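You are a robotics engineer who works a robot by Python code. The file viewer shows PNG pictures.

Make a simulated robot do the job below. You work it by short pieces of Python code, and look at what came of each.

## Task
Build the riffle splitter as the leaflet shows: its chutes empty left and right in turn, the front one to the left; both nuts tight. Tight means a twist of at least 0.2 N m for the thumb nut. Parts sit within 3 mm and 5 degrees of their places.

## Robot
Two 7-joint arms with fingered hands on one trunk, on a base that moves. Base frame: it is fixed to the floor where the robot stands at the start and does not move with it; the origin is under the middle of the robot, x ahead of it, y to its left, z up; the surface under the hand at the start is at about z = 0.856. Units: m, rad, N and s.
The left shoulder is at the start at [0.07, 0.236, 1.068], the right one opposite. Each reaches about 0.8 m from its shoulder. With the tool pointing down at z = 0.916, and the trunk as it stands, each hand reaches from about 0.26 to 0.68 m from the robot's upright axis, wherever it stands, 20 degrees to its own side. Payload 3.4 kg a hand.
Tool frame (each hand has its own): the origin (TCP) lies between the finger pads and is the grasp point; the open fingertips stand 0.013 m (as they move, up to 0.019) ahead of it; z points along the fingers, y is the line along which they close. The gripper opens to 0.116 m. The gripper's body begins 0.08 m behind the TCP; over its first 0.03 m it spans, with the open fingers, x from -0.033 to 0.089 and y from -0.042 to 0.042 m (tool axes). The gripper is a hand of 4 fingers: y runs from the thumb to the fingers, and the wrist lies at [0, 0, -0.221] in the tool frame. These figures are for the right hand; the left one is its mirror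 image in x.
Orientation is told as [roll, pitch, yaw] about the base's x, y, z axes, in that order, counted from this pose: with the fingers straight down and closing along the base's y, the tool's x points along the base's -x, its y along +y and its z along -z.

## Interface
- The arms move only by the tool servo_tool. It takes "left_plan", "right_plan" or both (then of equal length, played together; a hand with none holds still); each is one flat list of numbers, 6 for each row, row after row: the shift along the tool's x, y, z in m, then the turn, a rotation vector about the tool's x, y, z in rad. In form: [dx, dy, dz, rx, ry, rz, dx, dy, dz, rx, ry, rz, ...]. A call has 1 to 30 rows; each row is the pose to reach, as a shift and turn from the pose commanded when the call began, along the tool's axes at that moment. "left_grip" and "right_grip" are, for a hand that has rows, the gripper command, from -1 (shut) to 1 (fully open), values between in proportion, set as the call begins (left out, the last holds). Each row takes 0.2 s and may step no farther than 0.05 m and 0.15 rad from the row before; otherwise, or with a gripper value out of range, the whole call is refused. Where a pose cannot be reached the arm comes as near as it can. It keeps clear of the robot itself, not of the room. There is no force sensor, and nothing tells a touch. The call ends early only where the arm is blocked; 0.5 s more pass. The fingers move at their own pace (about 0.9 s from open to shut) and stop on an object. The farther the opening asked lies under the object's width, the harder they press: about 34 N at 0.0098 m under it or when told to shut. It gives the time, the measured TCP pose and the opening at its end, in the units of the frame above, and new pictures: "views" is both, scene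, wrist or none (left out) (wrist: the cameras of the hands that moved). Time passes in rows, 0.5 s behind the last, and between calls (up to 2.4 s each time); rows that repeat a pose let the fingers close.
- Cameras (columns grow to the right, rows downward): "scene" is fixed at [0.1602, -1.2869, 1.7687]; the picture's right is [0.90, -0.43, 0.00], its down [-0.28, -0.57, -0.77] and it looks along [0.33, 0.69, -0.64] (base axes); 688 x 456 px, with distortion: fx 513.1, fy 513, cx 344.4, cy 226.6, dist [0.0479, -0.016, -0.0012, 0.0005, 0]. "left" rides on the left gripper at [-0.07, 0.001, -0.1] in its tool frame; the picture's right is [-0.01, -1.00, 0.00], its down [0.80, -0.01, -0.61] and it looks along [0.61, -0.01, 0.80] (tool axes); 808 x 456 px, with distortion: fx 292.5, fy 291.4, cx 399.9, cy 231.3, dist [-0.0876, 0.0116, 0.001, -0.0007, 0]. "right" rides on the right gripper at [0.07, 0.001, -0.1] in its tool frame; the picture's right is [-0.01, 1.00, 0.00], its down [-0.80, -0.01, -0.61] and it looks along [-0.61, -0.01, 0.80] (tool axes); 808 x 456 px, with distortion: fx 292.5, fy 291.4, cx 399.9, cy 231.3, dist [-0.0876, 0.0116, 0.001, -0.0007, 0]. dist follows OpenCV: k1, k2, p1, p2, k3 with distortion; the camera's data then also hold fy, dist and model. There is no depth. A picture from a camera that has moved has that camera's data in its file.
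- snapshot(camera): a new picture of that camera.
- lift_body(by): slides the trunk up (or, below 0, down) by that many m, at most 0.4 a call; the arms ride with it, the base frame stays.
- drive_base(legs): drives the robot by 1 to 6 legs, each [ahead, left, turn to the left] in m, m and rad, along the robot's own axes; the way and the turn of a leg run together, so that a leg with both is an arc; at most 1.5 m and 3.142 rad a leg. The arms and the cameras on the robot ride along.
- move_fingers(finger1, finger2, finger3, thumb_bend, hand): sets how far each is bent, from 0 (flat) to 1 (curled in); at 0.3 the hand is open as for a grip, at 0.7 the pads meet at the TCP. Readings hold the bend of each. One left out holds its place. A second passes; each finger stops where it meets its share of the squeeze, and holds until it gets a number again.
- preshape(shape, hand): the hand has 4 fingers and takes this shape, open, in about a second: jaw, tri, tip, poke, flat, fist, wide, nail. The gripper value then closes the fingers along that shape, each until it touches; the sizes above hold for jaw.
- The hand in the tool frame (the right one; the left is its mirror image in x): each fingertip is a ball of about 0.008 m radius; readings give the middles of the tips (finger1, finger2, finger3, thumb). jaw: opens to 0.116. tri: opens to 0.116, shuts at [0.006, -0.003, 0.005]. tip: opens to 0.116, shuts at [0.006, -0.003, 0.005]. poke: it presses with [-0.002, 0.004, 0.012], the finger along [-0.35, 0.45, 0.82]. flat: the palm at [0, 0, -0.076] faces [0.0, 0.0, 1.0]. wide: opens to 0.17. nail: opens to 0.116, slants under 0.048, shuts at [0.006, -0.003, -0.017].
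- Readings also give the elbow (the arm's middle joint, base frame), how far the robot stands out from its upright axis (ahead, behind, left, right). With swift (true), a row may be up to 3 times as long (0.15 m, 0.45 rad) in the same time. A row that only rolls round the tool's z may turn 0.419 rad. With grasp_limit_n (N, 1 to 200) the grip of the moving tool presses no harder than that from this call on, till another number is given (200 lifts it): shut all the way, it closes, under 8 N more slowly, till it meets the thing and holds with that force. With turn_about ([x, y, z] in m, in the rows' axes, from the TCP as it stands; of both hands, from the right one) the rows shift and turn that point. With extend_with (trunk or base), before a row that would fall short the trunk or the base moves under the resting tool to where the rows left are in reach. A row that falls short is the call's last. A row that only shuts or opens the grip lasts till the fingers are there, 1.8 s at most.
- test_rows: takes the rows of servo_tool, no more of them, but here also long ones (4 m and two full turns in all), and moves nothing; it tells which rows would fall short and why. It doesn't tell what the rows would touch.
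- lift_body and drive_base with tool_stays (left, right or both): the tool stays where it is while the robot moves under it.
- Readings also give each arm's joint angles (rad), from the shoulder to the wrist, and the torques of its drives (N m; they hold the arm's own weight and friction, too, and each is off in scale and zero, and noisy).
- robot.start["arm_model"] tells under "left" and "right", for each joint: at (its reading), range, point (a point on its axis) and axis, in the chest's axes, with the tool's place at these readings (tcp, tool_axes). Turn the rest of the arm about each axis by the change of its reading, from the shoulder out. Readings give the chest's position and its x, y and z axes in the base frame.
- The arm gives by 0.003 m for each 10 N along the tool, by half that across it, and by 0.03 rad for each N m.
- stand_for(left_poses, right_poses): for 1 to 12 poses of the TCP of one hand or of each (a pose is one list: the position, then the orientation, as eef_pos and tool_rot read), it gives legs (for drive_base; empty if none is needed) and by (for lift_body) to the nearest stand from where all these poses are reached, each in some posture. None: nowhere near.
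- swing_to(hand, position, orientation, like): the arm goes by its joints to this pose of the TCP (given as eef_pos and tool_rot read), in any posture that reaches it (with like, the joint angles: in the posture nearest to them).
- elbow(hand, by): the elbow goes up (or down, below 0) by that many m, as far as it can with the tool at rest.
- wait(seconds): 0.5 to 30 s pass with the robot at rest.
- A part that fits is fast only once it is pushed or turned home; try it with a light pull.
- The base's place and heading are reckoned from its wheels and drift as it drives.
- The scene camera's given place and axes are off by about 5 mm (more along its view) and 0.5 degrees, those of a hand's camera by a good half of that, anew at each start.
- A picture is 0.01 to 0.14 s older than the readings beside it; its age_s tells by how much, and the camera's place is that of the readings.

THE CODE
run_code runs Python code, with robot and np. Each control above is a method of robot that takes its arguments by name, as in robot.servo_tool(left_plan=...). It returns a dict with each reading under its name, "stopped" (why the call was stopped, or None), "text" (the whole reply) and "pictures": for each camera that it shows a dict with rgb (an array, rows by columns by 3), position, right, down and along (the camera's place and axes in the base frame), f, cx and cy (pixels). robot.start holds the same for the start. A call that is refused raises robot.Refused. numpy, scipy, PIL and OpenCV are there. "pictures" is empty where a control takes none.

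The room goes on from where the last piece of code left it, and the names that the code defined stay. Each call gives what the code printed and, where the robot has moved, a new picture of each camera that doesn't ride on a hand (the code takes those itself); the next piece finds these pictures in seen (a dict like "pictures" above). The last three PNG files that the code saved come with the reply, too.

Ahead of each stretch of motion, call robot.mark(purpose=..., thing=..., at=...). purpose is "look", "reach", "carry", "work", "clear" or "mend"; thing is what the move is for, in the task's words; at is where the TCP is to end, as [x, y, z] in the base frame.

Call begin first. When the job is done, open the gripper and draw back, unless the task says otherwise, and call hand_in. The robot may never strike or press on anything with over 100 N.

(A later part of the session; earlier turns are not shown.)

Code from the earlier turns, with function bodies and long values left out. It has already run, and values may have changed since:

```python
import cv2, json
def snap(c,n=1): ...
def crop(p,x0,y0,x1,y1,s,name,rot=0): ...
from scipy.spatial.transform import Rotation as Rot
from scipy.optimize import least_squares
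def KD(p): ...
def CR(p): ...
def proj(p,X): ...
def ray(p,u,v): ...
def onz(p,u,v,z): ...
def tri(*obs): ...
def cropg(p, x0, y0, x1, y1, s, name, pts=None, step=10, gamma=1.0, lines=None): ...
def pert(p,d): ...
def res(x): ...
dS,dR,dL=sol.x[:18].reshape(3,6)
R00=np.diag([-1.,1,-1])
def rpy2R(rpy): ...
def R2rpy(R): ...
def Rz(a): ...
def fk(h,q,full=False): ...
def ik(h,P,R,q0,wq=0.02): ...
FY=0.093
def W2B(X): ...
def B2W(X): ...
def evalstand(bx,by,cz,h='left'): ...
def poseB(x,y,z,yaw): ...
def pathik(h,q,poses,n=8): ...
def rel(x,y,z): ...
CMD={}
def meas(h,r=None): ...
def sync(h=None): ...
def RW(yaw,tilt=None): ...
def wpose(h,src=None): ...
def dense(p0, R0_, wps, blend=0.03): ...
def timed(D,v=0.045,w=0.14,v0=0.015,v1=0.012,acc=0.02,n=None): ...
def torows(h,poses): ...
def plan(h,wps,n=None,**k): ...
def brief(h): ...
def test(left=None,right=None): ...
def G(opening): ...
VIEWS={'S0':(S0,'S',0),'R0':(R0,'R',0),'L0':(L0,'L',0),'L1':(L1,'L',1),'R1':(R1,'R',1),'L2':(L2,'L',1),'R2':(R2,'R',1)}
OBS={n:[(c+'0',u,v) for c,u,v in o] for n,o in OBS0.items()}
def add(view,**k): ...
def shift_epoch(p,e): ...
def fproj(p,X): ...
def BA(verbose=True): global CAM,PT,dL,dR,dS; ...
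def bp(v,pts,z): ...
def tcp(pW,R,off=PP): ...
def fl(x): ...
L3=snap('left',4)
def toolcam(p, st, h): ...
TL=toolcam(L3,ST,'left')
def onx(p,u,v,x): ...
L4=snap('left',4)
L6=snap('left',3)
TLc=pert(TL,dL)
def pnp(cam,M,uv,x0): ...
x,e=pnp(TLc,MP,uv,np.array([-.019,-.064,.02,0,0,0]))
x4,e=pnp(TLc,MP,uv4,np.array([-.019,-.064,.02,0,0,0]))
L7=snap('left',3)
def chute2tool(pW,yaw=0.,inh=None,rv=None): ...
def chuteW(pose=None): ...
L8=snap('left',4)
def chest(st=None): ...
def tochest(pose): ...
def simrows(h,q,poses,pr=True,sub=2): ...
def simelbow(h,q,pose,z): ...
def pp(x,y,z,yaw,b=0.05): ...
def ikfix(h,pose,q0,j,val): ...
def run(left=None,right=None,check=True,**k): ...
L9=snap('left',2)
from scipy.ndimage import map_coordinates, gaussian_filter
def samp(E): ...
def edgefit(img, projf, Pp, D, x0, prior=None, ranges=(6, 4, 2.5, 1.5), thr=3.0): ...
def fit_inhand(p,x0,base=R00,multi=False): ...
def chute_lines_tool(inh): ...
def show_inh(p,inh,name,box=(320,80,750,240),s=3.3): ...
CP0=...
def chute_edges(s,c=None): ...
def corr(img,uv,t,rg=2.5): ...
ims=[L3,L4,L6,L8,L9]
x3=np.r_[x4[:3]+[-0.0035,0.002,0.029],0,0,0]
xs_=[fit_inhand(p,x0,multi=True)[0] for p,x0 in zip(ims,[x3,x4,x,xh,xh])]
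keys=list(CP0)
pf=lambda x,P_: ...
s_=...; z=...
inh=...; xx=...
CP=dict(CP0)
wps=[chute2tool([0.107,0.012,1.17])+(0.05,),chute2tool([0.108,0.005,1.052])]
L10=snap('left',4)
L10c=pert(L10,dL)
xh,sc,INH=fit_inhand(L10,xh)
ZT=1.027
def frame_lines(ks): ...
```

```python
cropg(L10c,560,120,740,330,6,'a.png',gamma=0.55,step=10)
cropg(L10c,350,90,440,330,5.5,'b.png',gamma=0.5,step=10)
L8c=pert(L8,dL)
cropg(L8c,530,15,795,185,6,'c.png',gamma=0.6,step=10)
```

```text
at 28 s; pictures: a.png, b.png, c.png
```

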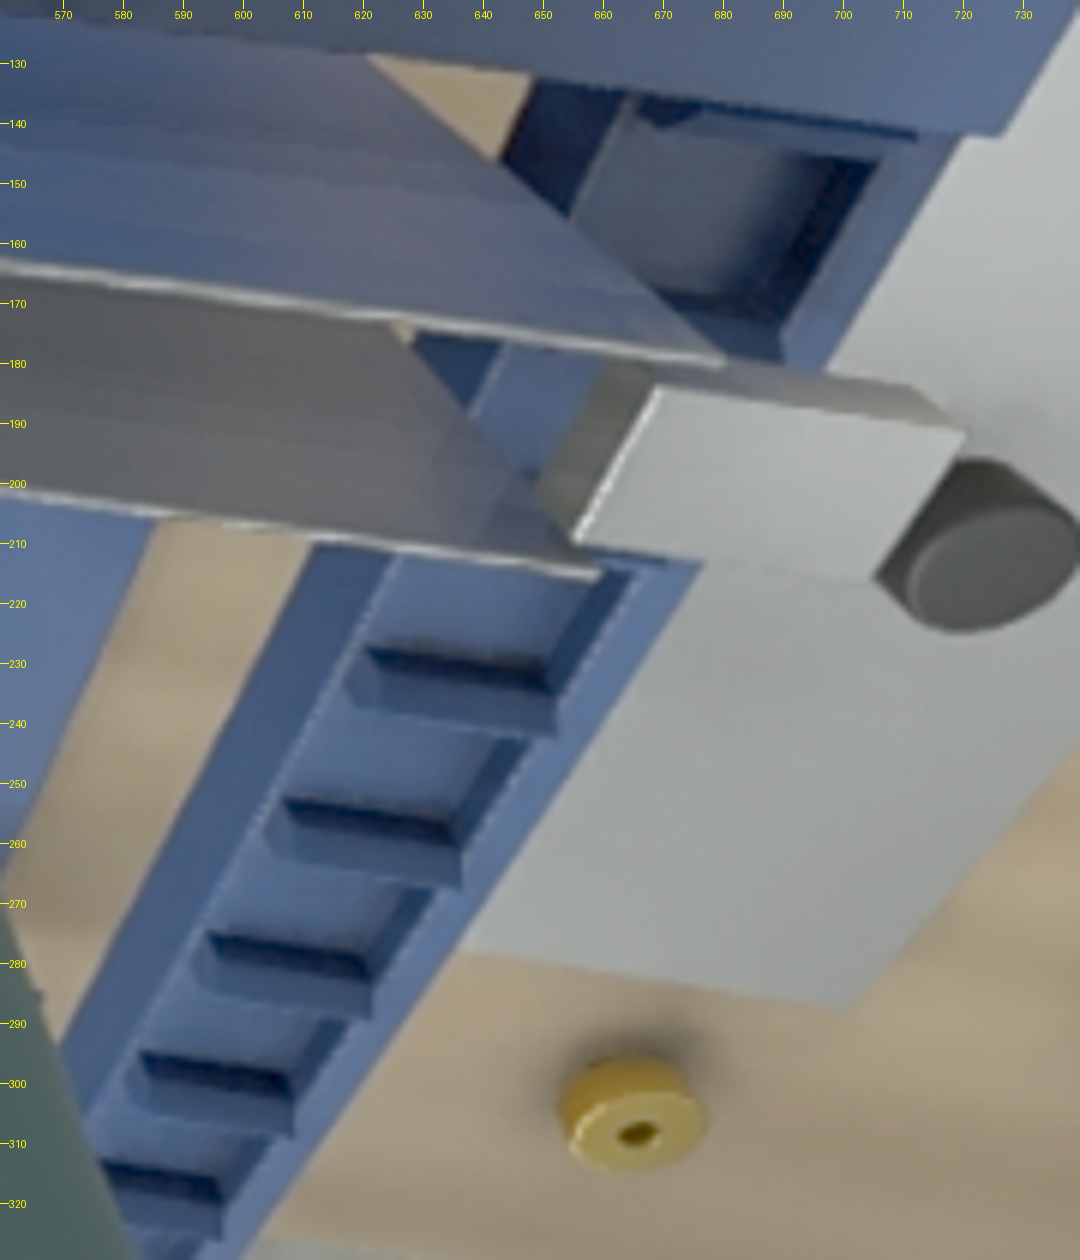

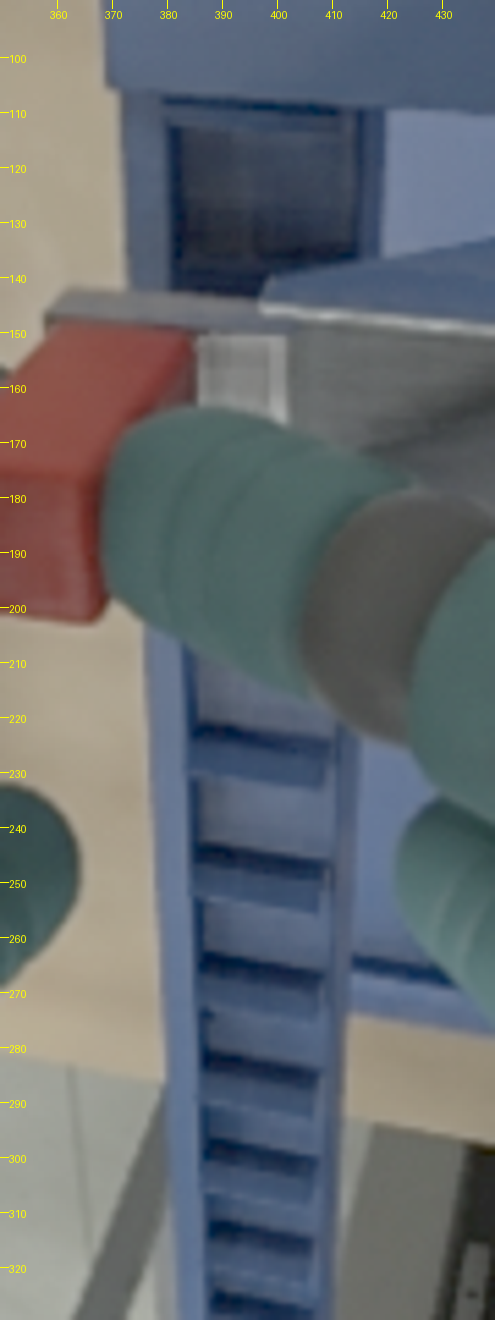

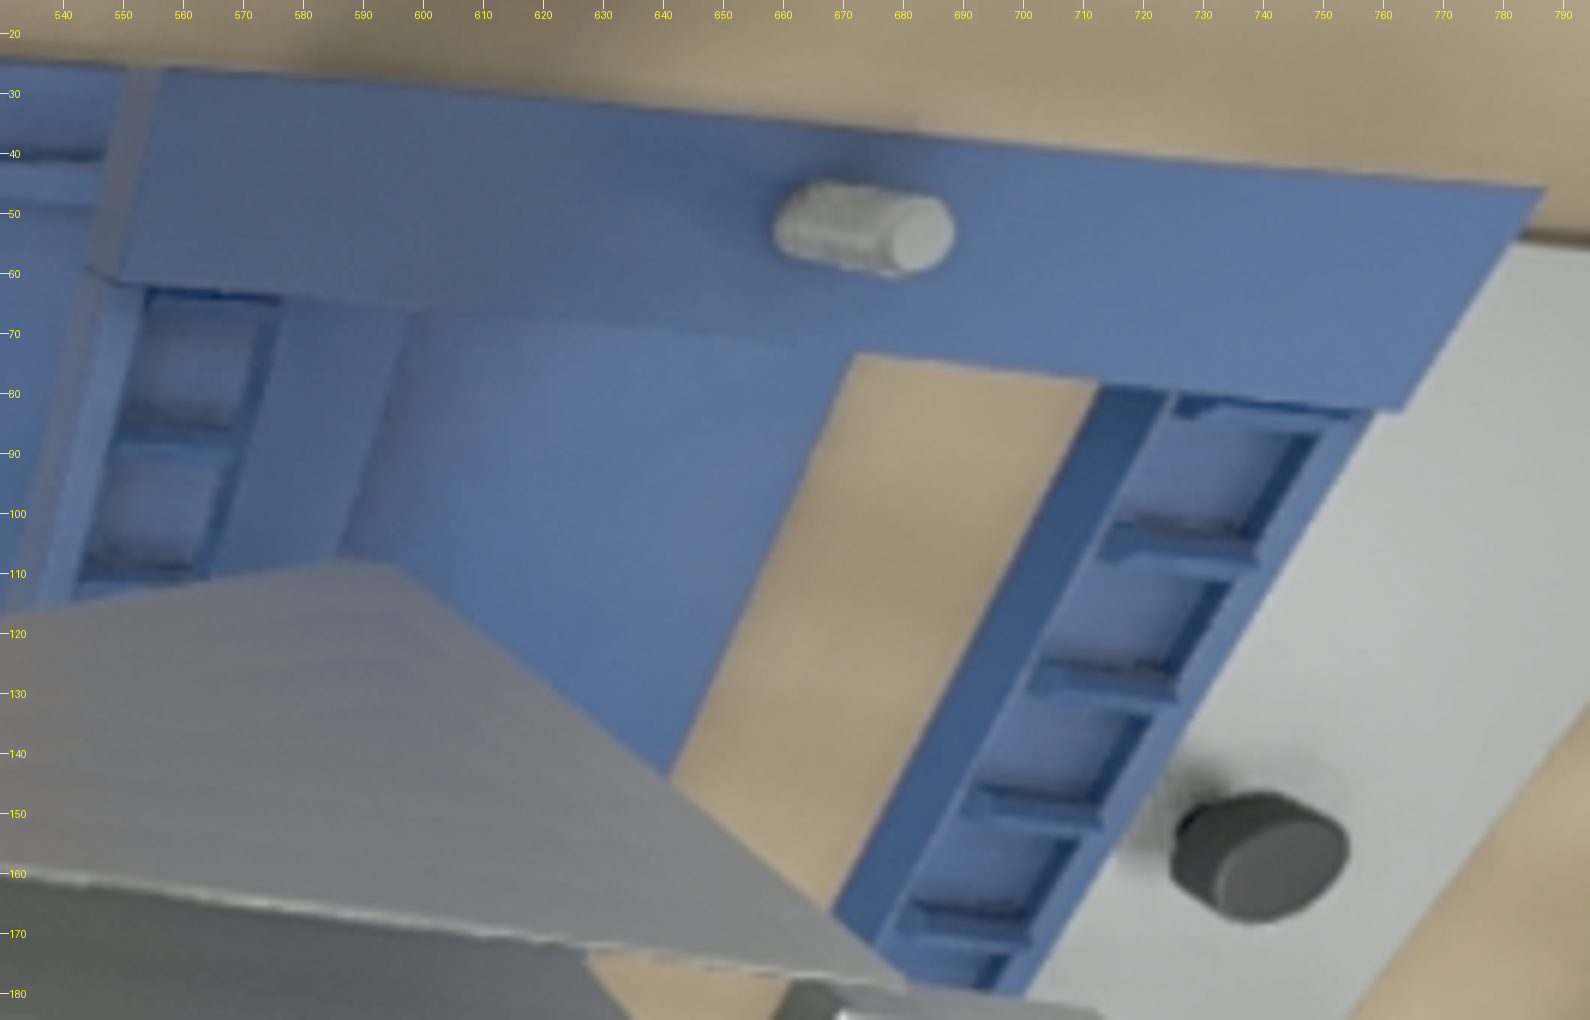

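```python
VIEWS['L8']=(L8,'L',1); VIEWS['L10']=(L10,'L',1)
add('L10',FL=(366.3,50.7),FR=(761.3,82.7),FLin=(368.5,105.3),FRin=(726.3,142),studF=(562,98),nut1=(665.5,308.3),lidNR=(701.5,287.7),baseFR=(646,52.5),baseFL=(393.5,36.5),r11=(652.3,242),r10=(636.3,267.5),r9=(621.5,289.3),r8=(608.3,309),knob=(722.3,214))
add('L8',FL=(556.3,25.7),FR=(787,45.5),FLin=(549,61.7),FRin=(763,83),studF=(683.3,53.5),nut1=(693,246),r11=(713,152),r10=(701,171.5),knob=(743.2,159.5),baseFL=(496.5,22.5),NR=(609.5,320),A5=(253,126.5),lA5=(362,125.7),lB6=(218.3,88),B6=(125.5,95))
add('R1',FLin=(497.3,233),FRin=(386,233.3),knob=(293,128.5)); add('R2',knob=(502.7,136)); add('S0',knob=(312.4,257.7)); add('R0',baseFL=(405,203.8))
add('L1',r9=(736,11.5),r8=(724.5,33.5))
BA(False)
for n in ['FL','FR','FLin','FRin','NL','NR','NLin','NRin','studF','studN','r11','r10','r9','r8','baseFL','baseFR','knob','nut1','A6','lA6','B6']:
    e=[(c,np.abs(fproj(CAM[c],PT[n])[0]-[u,v]).max()) for c,u,v in OBS[n]]
    print(n,B2W(PT[n]),[(c,round(float(a),1)) for c,a in e if a>0.9])
for v in VIEWS:
    if v[0]=='L': print(v,(Rz(-FY)@(CAM[v]['position']-pert(VIEWS[v][0],dL)['position'])*1000).round(1))
def ony(p,u,v,y):
    d=Rz(-FY)@ray(p,u,v); o=B2W(p['position']); return o+d*(y-o[1])/d[1]
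c=CAM['L10']
print('lip outer',ony(c,719.5,142,-.078),ony(c,676.5,213.3,-.078),ony(c,636,278,-.078))
print('lip inner',bp(c,[(706,146),(690,175),(665,215),(646,242.5)],1.0255))
print('floor at lip', [ony(c,u,v,-.0745) for u,v in[(699,146),(685,168),(660,214),(648,230),(641,242)]])
print('div base', [onx(c,u,v,-.126+.018*11+.002) for u,v in[(620,227.3),(648,230.5)]])
print('rail inner',bp(c,[(663.5,136),(643,177),(625,212),(594,272)],1.020))
```

```text
[[-0.0021 -0.0057  0.0036  0.0042  0.0083  0.0054]
 [ 0.0002  0.004  -0.0047  0.0032 -0.0018  0.    ]
 [ 0.0027  0.0006 -0.0024  0.0007 -0.0019  0.0007]] epoch [-0.0004 -0.0012  0.0002] 0.8589691666722521
FL [0.1509 0.0768 1.0267] []
FR [ 0.1513 -0.0788  1.0267] []
FLin [0.1275 0.0767 1.027 ] [('R1', 1.1)]
FRin [ 0.1279 -0.0793  1.0267] []
NL [-0.1499  0.0768  1.0273] [('L0', 1.0)]
NR [-0.1493 -0.0794  1.0272] []
NLin [-0.1261  0.0763  1.0268] []
NRin [-0.1264 -0.0799  1.0268] []
studF [ 0.141  -0.0017  1.0487] [('R0', 1.4), ('L8', 1.8)]
studN [-0.14   -0.0014  1.0502] []
r11 [ 0.073  -0.074   1.0266] []
r10 [ 0.0551 -0.0738  1.0269] []
r9 [ 0.0373 -0.0737  1.0271] []
r8 [ 0.0193 -0.0737  1.0271] []
baseFL [0.1506 0.1082 0.8576] []
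baseFR [ 0.1512 -0.1103  0.8566] [('R1', 1.0)]
knob [ 0.0261 -0.2279  0.8847] [('L8', 1.6)]
nut1 [-0.1276 -0.2607  0.868 ] []
A6 [0.0868 0.3738 0.9949] []
lA6 [0.0869 0.2464 0.9689] []
B6 [0.0862 0.5543 0.9945] []
L0 [-0.8 -1.   0.3]
L1 [0.6 0.1 0.6]
L2 [-0.   0.  -0.5]
L3 [-0.3 -0.7  0.1]
L8 [-0.1  0.   0.5]
L10 [-0.1  0.2 -0.9]
lip outer [ 0.1271 -0.078   1.0249] [ 0.0906 -0.078   1.0251] [ 0.0469 -0.078   1.0263]
lip inner [[ 0.1248 -0.0731  1.0255]
 [ 0.111  -0.0734  1.0255]
 [ 0.089  -0.073   1.0255]
 [ 0.0713 -0.072   1.0255]]
floor at lip [array([ 0.1228, -0.0745,  1.0196]), array([ 0.1115, -0.0745,  1.0186]), array([ 0.0861, -0.0745,  1.0198]), array([ 0.0747, -0.0745,  1.0181]), array([ 0.0665, -0.0745,  1.0183])]
div base [array([ 0.074 , -0.0596,  1.0184]), array([ 0.074 , -0.0751,  1.0175])]
rail inner [[ 0.1251 -0.0572  1.02  ]
 [ 0.1047 -0.0571  1.02  ]
 [ 0.0845 -0.0571  1.02  ]
 [ 0.0414 -0.0579  1.02  ]]
at 28 s; pictures: none, as the robot has not moved
```

```python
TLc=pert(TL,dL)
FC=W2B([0.0008,-0.0013,0]).copy()   # W now centred on the frame
ZL=1.025; ZF=1.019; ZSEAT=1.025
def frame_edges(kmax=14,kmin=0):
    E=[]
    for sy in(1,-1):
        E.append(((-.127,sy*.0772,ZL),(.127,sy*.0772,ZL),40))
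        for sx in(1,-1): E.append(((sx*.127,sy*.078,ZT),(sx*.1505,sy*.078,ZT),6))
        for k in range(max(kmin,1),min(kmax,13)+1):
            xk=-.126+.018*k
            E.append(((xk+.002,sy*.060,ZF),(xk+.002,sy*.072,ZF),3))
            E.append(((xk,sy*.060,ZT),(xk,sy*.071,ZT),2))
    E.append(((.1505,-.078,ZT),(.1505,.078,ZT),14)); E.append(((-.1505,-.078,ZT),(-.1505,.078,ZT),10)); E.append(((.127,-.078,ZT),(.127,.078,ZT),14))
    return E
def handmask(p,inh=None):
    m=np.zeros((456,808),np.uint8)
    cv2.fillPoly(m,[np.array([(110,456),(150,400),(160,280),(180,215),(250,175),(320,145),(370,150),(430,150),(510,178),(560,210),(600,240),(615,400),(660,456)])],1)
    cv2.fillPoly(m,[np.array([(372,212),(412,212),(415,390),(372,390)])],0)
    if inh is not None:
        L=np.array(chute_lines_tool(inh)).reshape(-1,3)
        cv2.fillConvexPoly(m,cv2.convexHull(fproj(TLc,L).astype(np.int32)),1)
    return cv2.dilate(m,np.ones((9,9),np.uint8))
def camW(p,d): # calibrated camera, then corrected by d (W translation, W rotation about the TCP region)
    q=dict(pert(p,dL)); Rr=Rot.from_rotvec(Rz(FY)@d[3:]).as_matrix()
    q['position']=q['position']+Rz(FY)@d[:3]
    for k in('right','down','along'): q[k]=Rr@q[k]
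    return q
def fit_frame(p,inh=None,kmax=14,E=None):
    Pp,D=samp(frame_edges(kmax) if E is None else E); Pb=Pp@Rz(FY).T+FC; Db=D@Rz(FY).T
    q=camW(p,np.zeros(6)); uv=fproj(q,Pb); m=handmask(p,inh); zc=(Pb-q['position'])@q['along']
    ok=(uv[:,0]>6)&(uv[:,0]<800)&(uv[:,1]>6)&(uv[:,1]<450)&(zc>0.03)&(np.linalg.norm(Pb-q['position'],axis=1)<zc*2.2)
    ok[ok]&=m[uv[ok,1].astype(int),uv[ok,0].astype(int)]==0
    best=None
    for x0 in([0,0,0],[.001,0,0],[-.001,0,0],[0,.001,0],[0,-.001,0]):
        r=edgefit(p['avg'],lambda x,P_:fproj(camW(p,x),P_),Pb[ok],Db[ok],np.r_[x0,0,0,0],prior=lambda x:x/np.array([.001]*3+[.002]*3),ranges=(3.5,2.5,1.5),thr=2.5)
        if best is None or r[1]>best[1]: best=r
    return best[0],best[1],int(ok.sum())
def chute_from_cam(q,inh):
    # pose of the held chute in W from camera q (base) and its tool-frame twin TLc
    Rct=CR(TLc); Rcb=CR(q); Rt=Rcb.T@Rct; Pt=q['position']-Rt@TLc['position']
    return B2W(Pt+Rt@inh[0]),Rz(-FY)@Rt@inh[1]
def report(pW,Rw):
    a=pW+Rw@[0,.0642,0]; b=pW+Rw@[0,-.063,0]; c=pW+Rw@[0,-.05,-.102]
    print('centre',(pW*1000).round(1),'tab lug',(a*1000).round(1),'far lug',(b*1000).round(1),'tip x',round(c[0]*1000,1))
def showfit(p,d,inh,name,kmax=14,box=(300,60,780,300),s=3):
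    q=camW(p,d); L=[(W2B(a),W2B(b)) for a,b,n in frame_edges(kmax)]
    L=[(a,b) for a,b in L if min((a-q['position'])@q['along'],(b-q['position'])@q['along'])>0.03]
    if inh is not None:
        pW,Rw=chute_from_cam(q,inh); sg=np.sign((inh[1].T@np.array([-1,0,0]))[0])
        L+=[(W2B(pW+Rw@np.array(a)),W2B(pW+Rw@np.array(b))) for a,b,n in chute_edges(sg)]
    cropg(q,*box,s,name,gamma=0.7,step=20,lines=L)
xh,sc,INH=fit_inhand(L10,xh,multi=True); print(xh[:3]*1000,np.degrees(xh[3:]),sc)
d,sc,n=fit_frame(L10,INH); print(d*1000,sc,n)
report(*chute_from_cam(camW(L10,d),INH))
showfit(L10,d,INH,'a.png')
```

```text
[-18.0206 -53.7194   3.0085] [14.1915 -0.0487 -0.5629] 0.6601941747572816
[-0.1566  0.0152 -0.903  -1.6609 -2.1722  0.0185] 0.881578947368421 152
centre [ 108.5    4.5 1049.6] tab lug [ 108.4   68.7 1048.9] far lug [ 108.6  -58.5 1050.3] tip x 109.9
at 28 s; pictures: a.png
```

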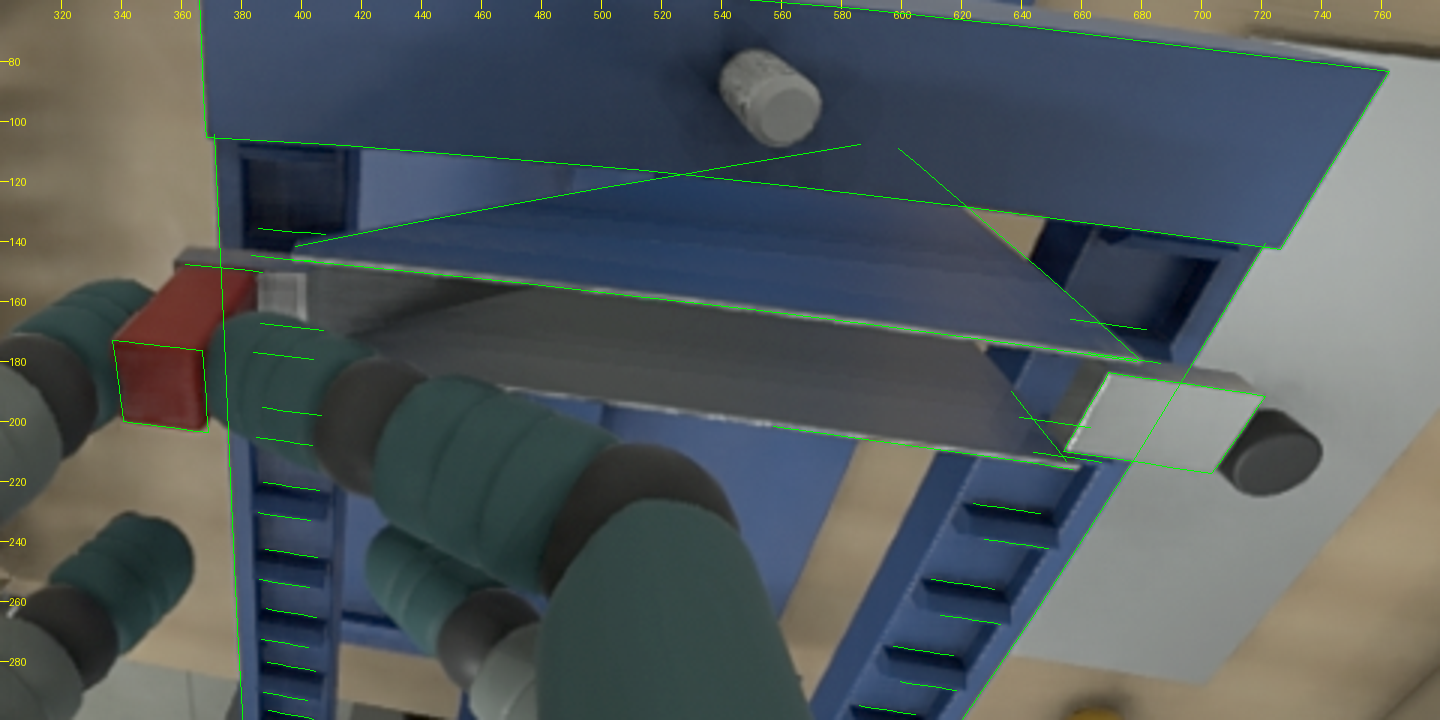

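```python
def slotpose(k,z,dx=0.,dy=0.):
    sg=1 if k%2 else -1
    return np.array([-.117+.018*k+dx,sg*(0.0009+dy),z]),Rz(0 if sg>0 else np.pi)
def corrected(A,Dd,C=None):
    # tool command that moves the chute from actual A to desired Dd (both in W)
    C=CMD['left'] if C is None else C
    dRot=Rz(FY)@Dd[1]@A[1].T@Rz(-FY)
    return (W2B(Dd[0])+dRot@(C[0]-W2B(A[0])),dRot@C[1])
def look(k,name='a.png',multi=False,show=True,**kw):
    global xh,INH,LL,AA,dd
    LL=snap('left',3); xh,sc,INH=fit_inhand(LL,xh,BASE,multi)
    dd,sc2,n=fit_frame(LL,INH,k); AA=chute_from_cam(camW(LL,dd),INH)
    print('inhand',(xh[:3]*1000).round(1),np.degrees(xh[3:]).round(1),round(sc,2),'frame',(dd*1000).round(1),round(sc2,2),n); report(*AA)
    if show: showfit(LL,dd,INH,name,k,**kw)
    return AA
BASE=R00
AA=chute_from_cam(camW(L10,d),INH)
w1=corrected(AA,slotpose(13,1.040,-0.001,0.001)); w2=corrected(AA,slotpose(13,1.035))
robot.mark(purpose='carry',thing='chute',at=fl(corrected(AA,slotpose(13,1.025))[0]))
run(plan('left',[w1+(0.003,),w2],v=0.008,v0=0.006,v1=0.005))
look(13,box=(320,90,760,250),s=3.5)
```

```text
t=29.0 left W [0.0972 0.0534 1.0519] [ 0.244  0.003 -0.006] err [-0.2 -0.2 -0.3] open 0.007 q [1.684, 0.187, -1.836, 1.377, -1.51, 1.578, -0.41] stopped None
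inhand [-17.9 -53.6   3.2] [14.2 -0.  -0.6] 0.64 frame [-0.   0.5 -0.3 -4.1 -2.9 -0.6] 0.87 123
centre [ 115.1    1.7 1035.8] tab lug [ 114.8   65.9 1035.3] far lug [ 115.3  -61.3 1036.2] tip x 115.5
at 29 s; pictures: scene, a.png
```

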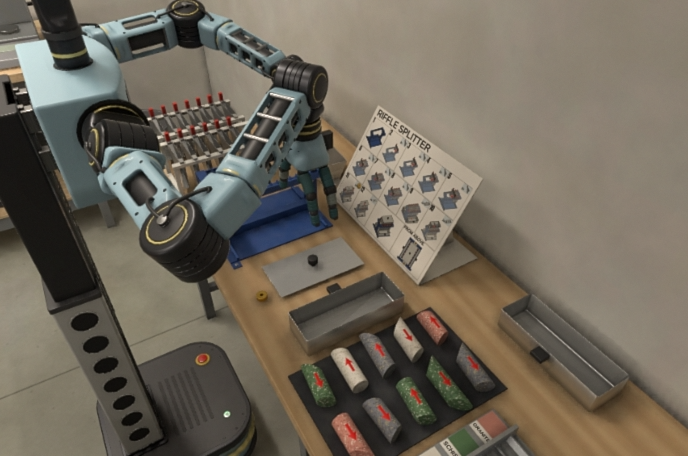

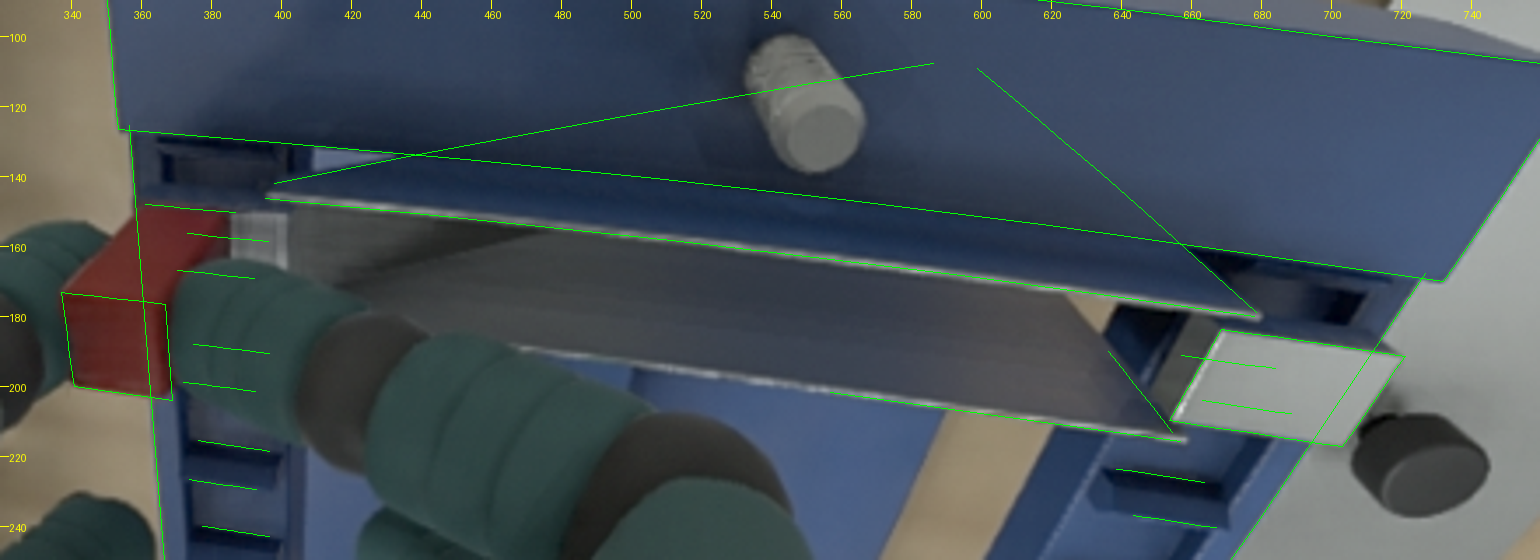

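```python
w1=corrected(AA,slotpose(13,1.033)); w2=corrected(AA,slotpose(13,1.0245))
run([w1,corrected(AA,slotpose(13,1.029)),w2])
look(13,box=(320,90,760,250),s=3.5)
cropg(LL,320,120,760,240,3.5,'b.png',gamma=0.6,step=20)
```

```text
t=30.1 left W [0.0999 0.053  1.0413] [ 0.252  0.011 -0.013] err [0.4 0.1 0. ] open 0.007 q [1.662, 0.164, -1.847, 1.342, -1.518, 1.571, -0.428] stopped None
inhand [-17.4 -52.7   2.1] [14.3  1.4 -0.3] 0.44 frame [-0.2  0.3 -0.5 -2.9 -4.9  1. ] 0.88 113
centre [ 115.5    1.  1025.5] tab lug [ 115.9   65.2 1025.5] far lug [ 115.1  -62.  1025.5] tip x 111.9
at 30 s; pictures: scene, a.png, b.png
```

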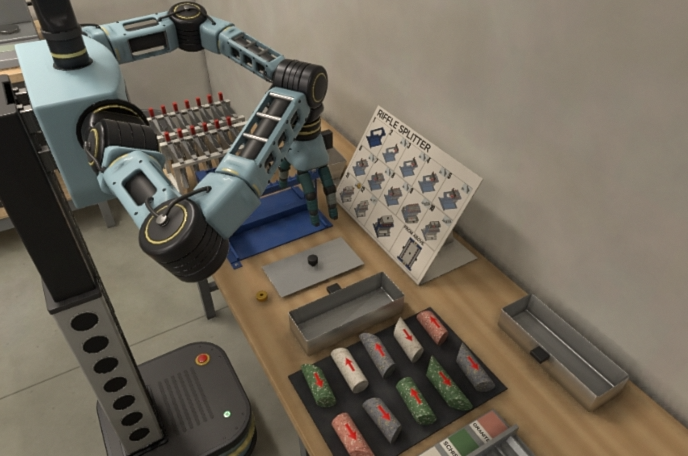

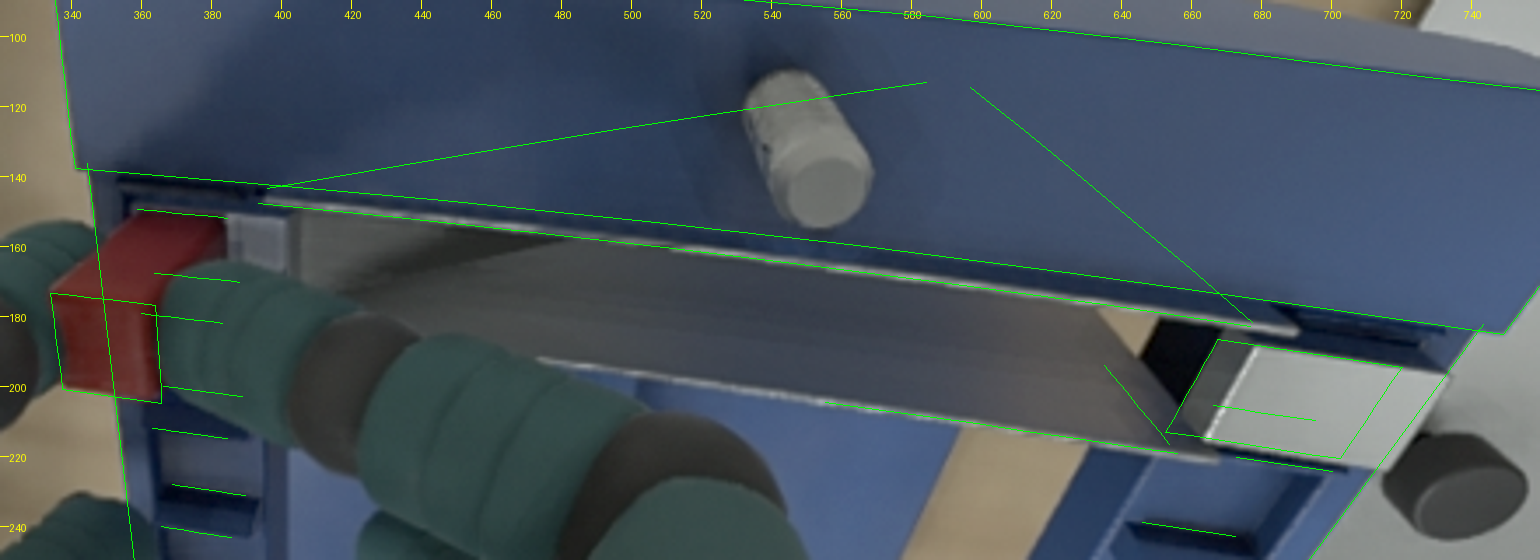

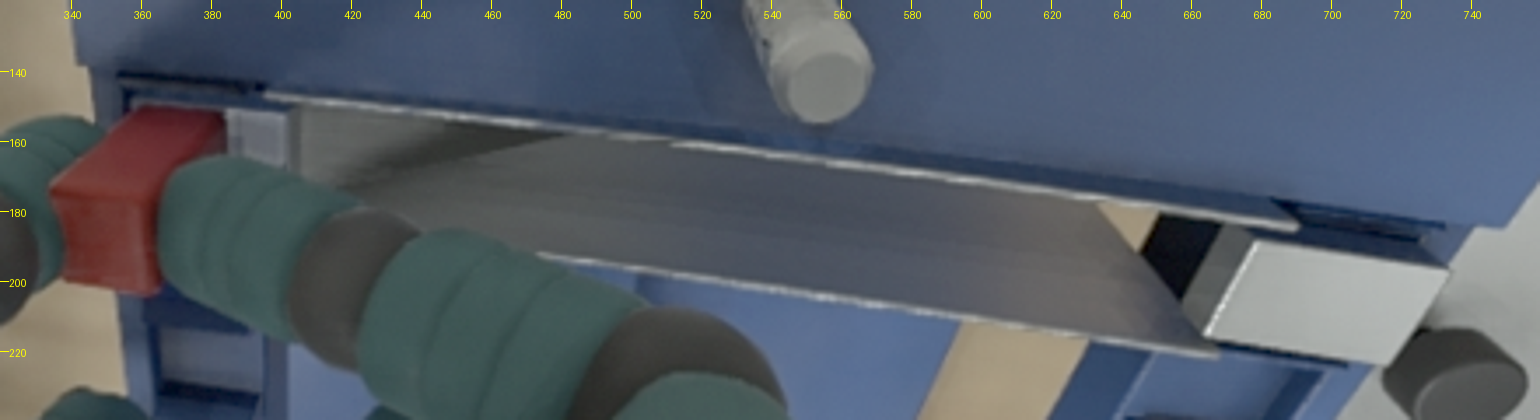

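```python
q=camW(LL,dd)
for z in (1.025,1.028,1.031,1.033):
    print(z,(bp(q,[(678,188.5),(733.5,196),(717,223.5),(663.5,216),(690.5,184.5),(667,221)],z)[:,:2]*1000).round(1).tolist())
for z in (1.025,1.027): print('tab lug',(bp(q,[(357.3,149.3),(402,151.5),(395,146.5)],z)[:,:2]*1000).round(1).tolist())
print('lipL inner',(bp(q,[(355,150),(363,220),(346,150)],1.025)[:,:2]*1000).round(1).tolist())
print('lipR inner',(bp(q,[(698.5,225),(688,240),(711,224),(732,184)],1.025)[:,:2]*1000).round(1).tolist())
cropg(LL,630,160,760,250,10,'a.png',gamma=0.55,step=10)
cropg(LL,325,125,425,235,9,'b.png',gamma=0.5,step=10)
```

```text
1.025 [[120.8, -56.3], [121.1, -77.3], [108.4, -78.6], [108.1, -57.1], [123.1, -59.8], [106.1, -59.6]]
1.028 [[122.1, -54.2], [122.4, -74.6], [110.0, -75.9], [109.8, -55.0], [124.4, -57.6], [107.8, -57.4]]
1.031 [[123.4, -52.1], [123.7, -72.0], [111.6, -73.2], [111.4, -52.8], [125.6, -55.4], [109.5, -55.2]]
1.033 [[124.3, -50.7], [124.5, -70.2], [112.7, -71.4], [112.5, -51.4], [126.4, -54.0], [110.6, -53.7]]
tab lug [[121.5, 71.9], [122.4, 51.8], [124.3, 54.8]]
tab lug [[122.4, 71.0], [123.2, 51.3], [125.1, 54.3]]
lipL inner [[121.1, 73.0], [83.4, 72.3], [120.7, 77.3]]
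lipR inner [[106.4, -72.2], [98.5, -72.3], [107.7, -76.6], [125.7, -73.9]]
at 30 s; pictures: a.png, b.png
```

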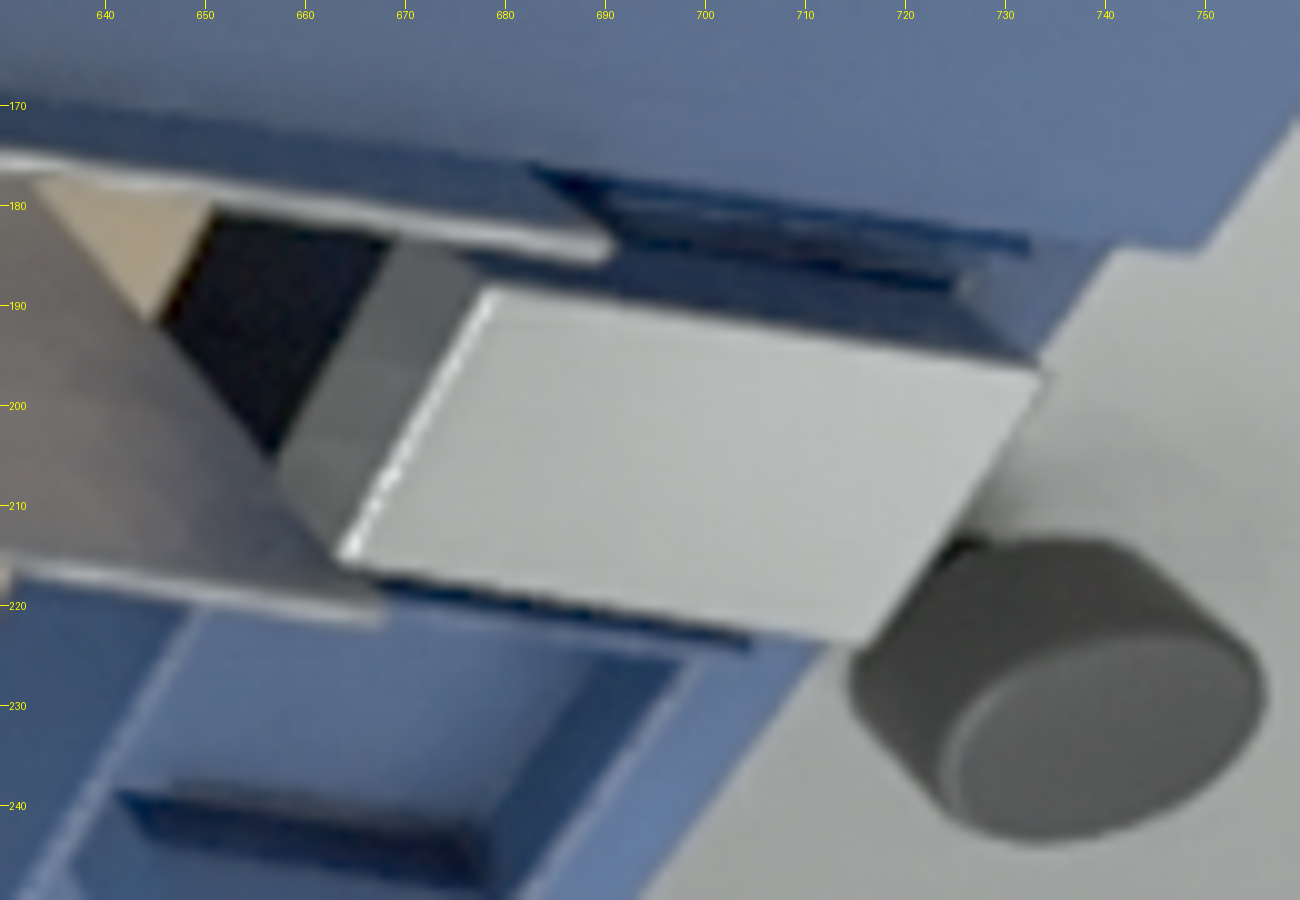

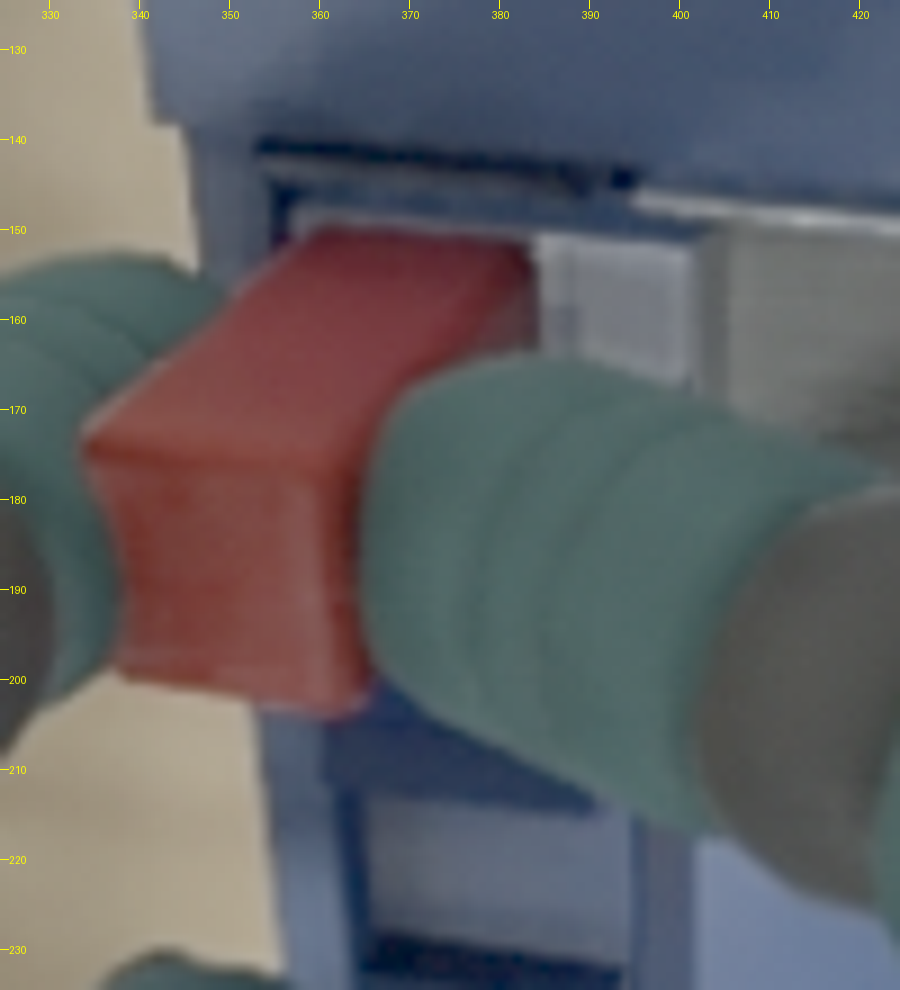

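```python
p,Rr=CMD['left']
run([(p+Rz(FY)@[0,0.0012,0],Rr)])
LL=snap('left',3)
cropg(LL,320,120,760,240,3.5,'b.png',gamma=0.6,step=20)
```

```text
t=30.7 left W [0.0999 0.0531 1.0411] [ 0.252  0.011 -0.015] err [ 0.4 -1.  -0.2] open 0.007 q [1.662, 0.169, -1.847, 1.347, -1.52, 1.569, -0.428] stopped None
at 31 s; pictures: scene, b.png
```

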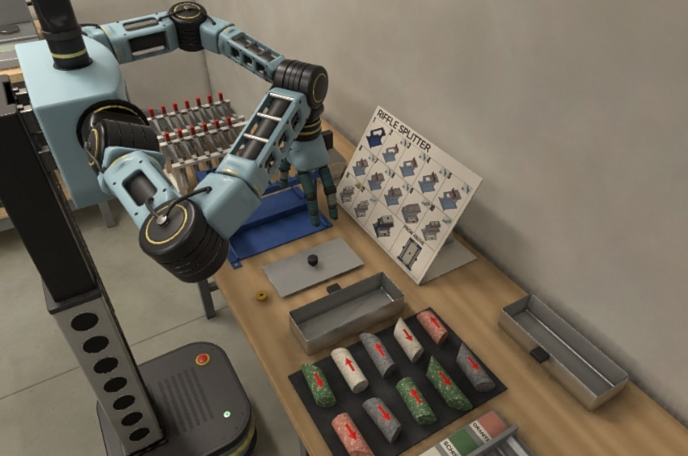

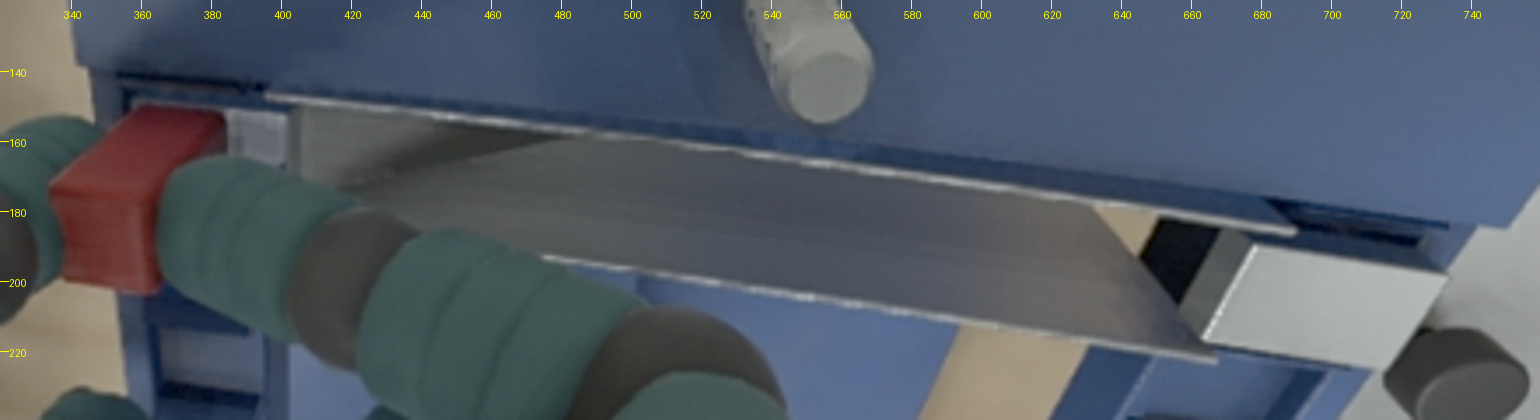

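```python
robot.mark(purpose='clear',thing='chute',at=fl(CMD['left'][0]))
ST=robot.move_fingers(finger1=0.56,thumb_bend=0.61,hand='left')
print(ST['left_bend'],ST['left_fingertips'])
LL=snap('left',3)
cropg(LL,320,120,760,240,3.5,'b.png',gamma=0.6,step=20)
```

```text
[0.56, 0.61, 0.61, 0.61] [[-0.0191, 0.0278, 0.0056], [0.0192, 0.0218, 0.0045], [0.0192, -0.0206, 0.0039], [-0.0185, -0.02, 0.0038]]
at 32 s; pictures: scene, b.png
```

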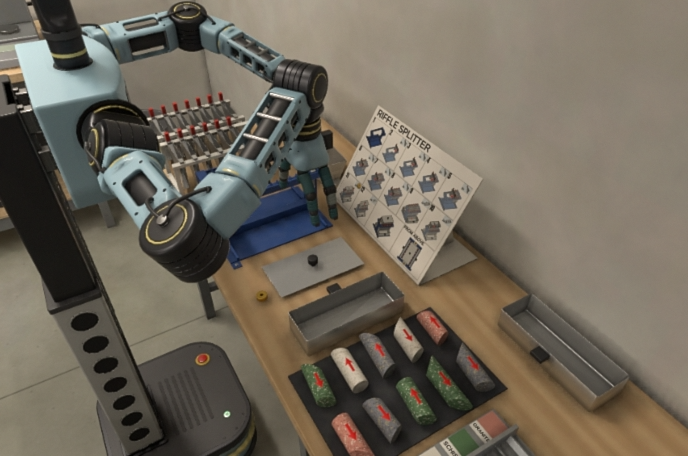

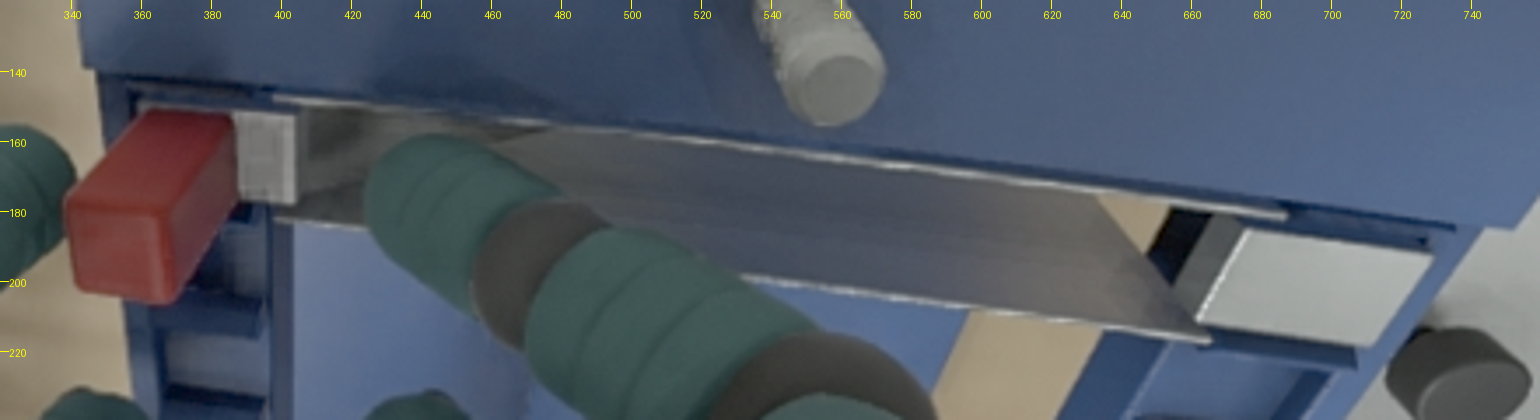

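```python
dd,sc,n=fit_frame(LL,INH,13); q=camW(LL,dd); print(dd*1000,sc)
for z in (1.025,1.026,1.027,1.028,1.029):
    print(z,(bp(q,[(675,184.5),(729,191.5),(713,218.5),(660.7,211),(687.5,181),(665.5,217)],z)[:,:2]*1000).round(1).tolist())
    print('   tab lug',(bp(q,[(359.5,150),(404.3,151.7),(403.5,177.7),(397.5,147.5),(397.5,183)],z)[:,:2]*1000).round(1).tolist())
print('tab top',(bp(q,[(337.5,177),(368,180),(370,206.5),(340.5,202.5)],1.0525)[:,:2]*1000).round(1).tolist())
cropg(LL,630,160,760,250,9,'a.png',gamma=0.55,step=10)
cropg(LL,325,125,425,235,8,'b.png',gamma=0.5,step=10)
```

```text
[-1.261   1.2978 -0.196  -3.629  -3.3399  0.8691] 0.918918918918919
1.025 [[122.2, -53.4], [122.5, -73.7], [110.3, -74.8], [110.2, -53.9], [124.3, -57.1], [107.8, -57.0]]
   tab lug [[121.6, 71.6], [122.7, 51.7], [110.5, 52.0], [124.2, 54.6], [107.5, 54.7]]
1.026 [[122.6, -52.7], [122.9, -72.8], [110.8, -73.9], [110.7, -53.2], [124.7, -56.3], [108.4, -56.3]]
   tab lug [[122.0, 71.2], [123.1, 51.4], [111.0, 51.7], [124.6, 54.3], [108.0, 54.5]]
1.027 [[123.1, -52.1], [123.4, -71.9], [111.3, -73.0], [111.3, -52.5], [125.1, -55.6], [108.9, -55.6]]
   tab lug [[122.5, 70.8], [123.5, 51.2], [111.5, 51.5], [125.0, 54.1], [108.6, 54.2]]
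1.028 [[123.5, -51.4], [123.8, -71.0], [111.9, -72.2], [111.8, -51.8], [125.5, -54.9], [109.5, -54.8]]
   tab lug [[122.9, 70.4], [123.9, 51.0], [112.1, 51.3], [125.4, 53.8], [109.1, 54.0]]
1.029 [[123.9, -50.7], [124.2, -70.2], [112.4, -71.3], [112.3, -51.1], [125.9, -54.2], [110.0, -54.1]]
   tab lug [[123.3, 70.0], [124.3, 50.7], [112.6, 51.0], [125.9, 53.6], [109.7, 53.7]]
tab top [[122.4, 69.7], [122.6, 58.2], [111.6, 58.2], [111.6, 70.0]]
at 32 s; pictures: a.png, b.png
```

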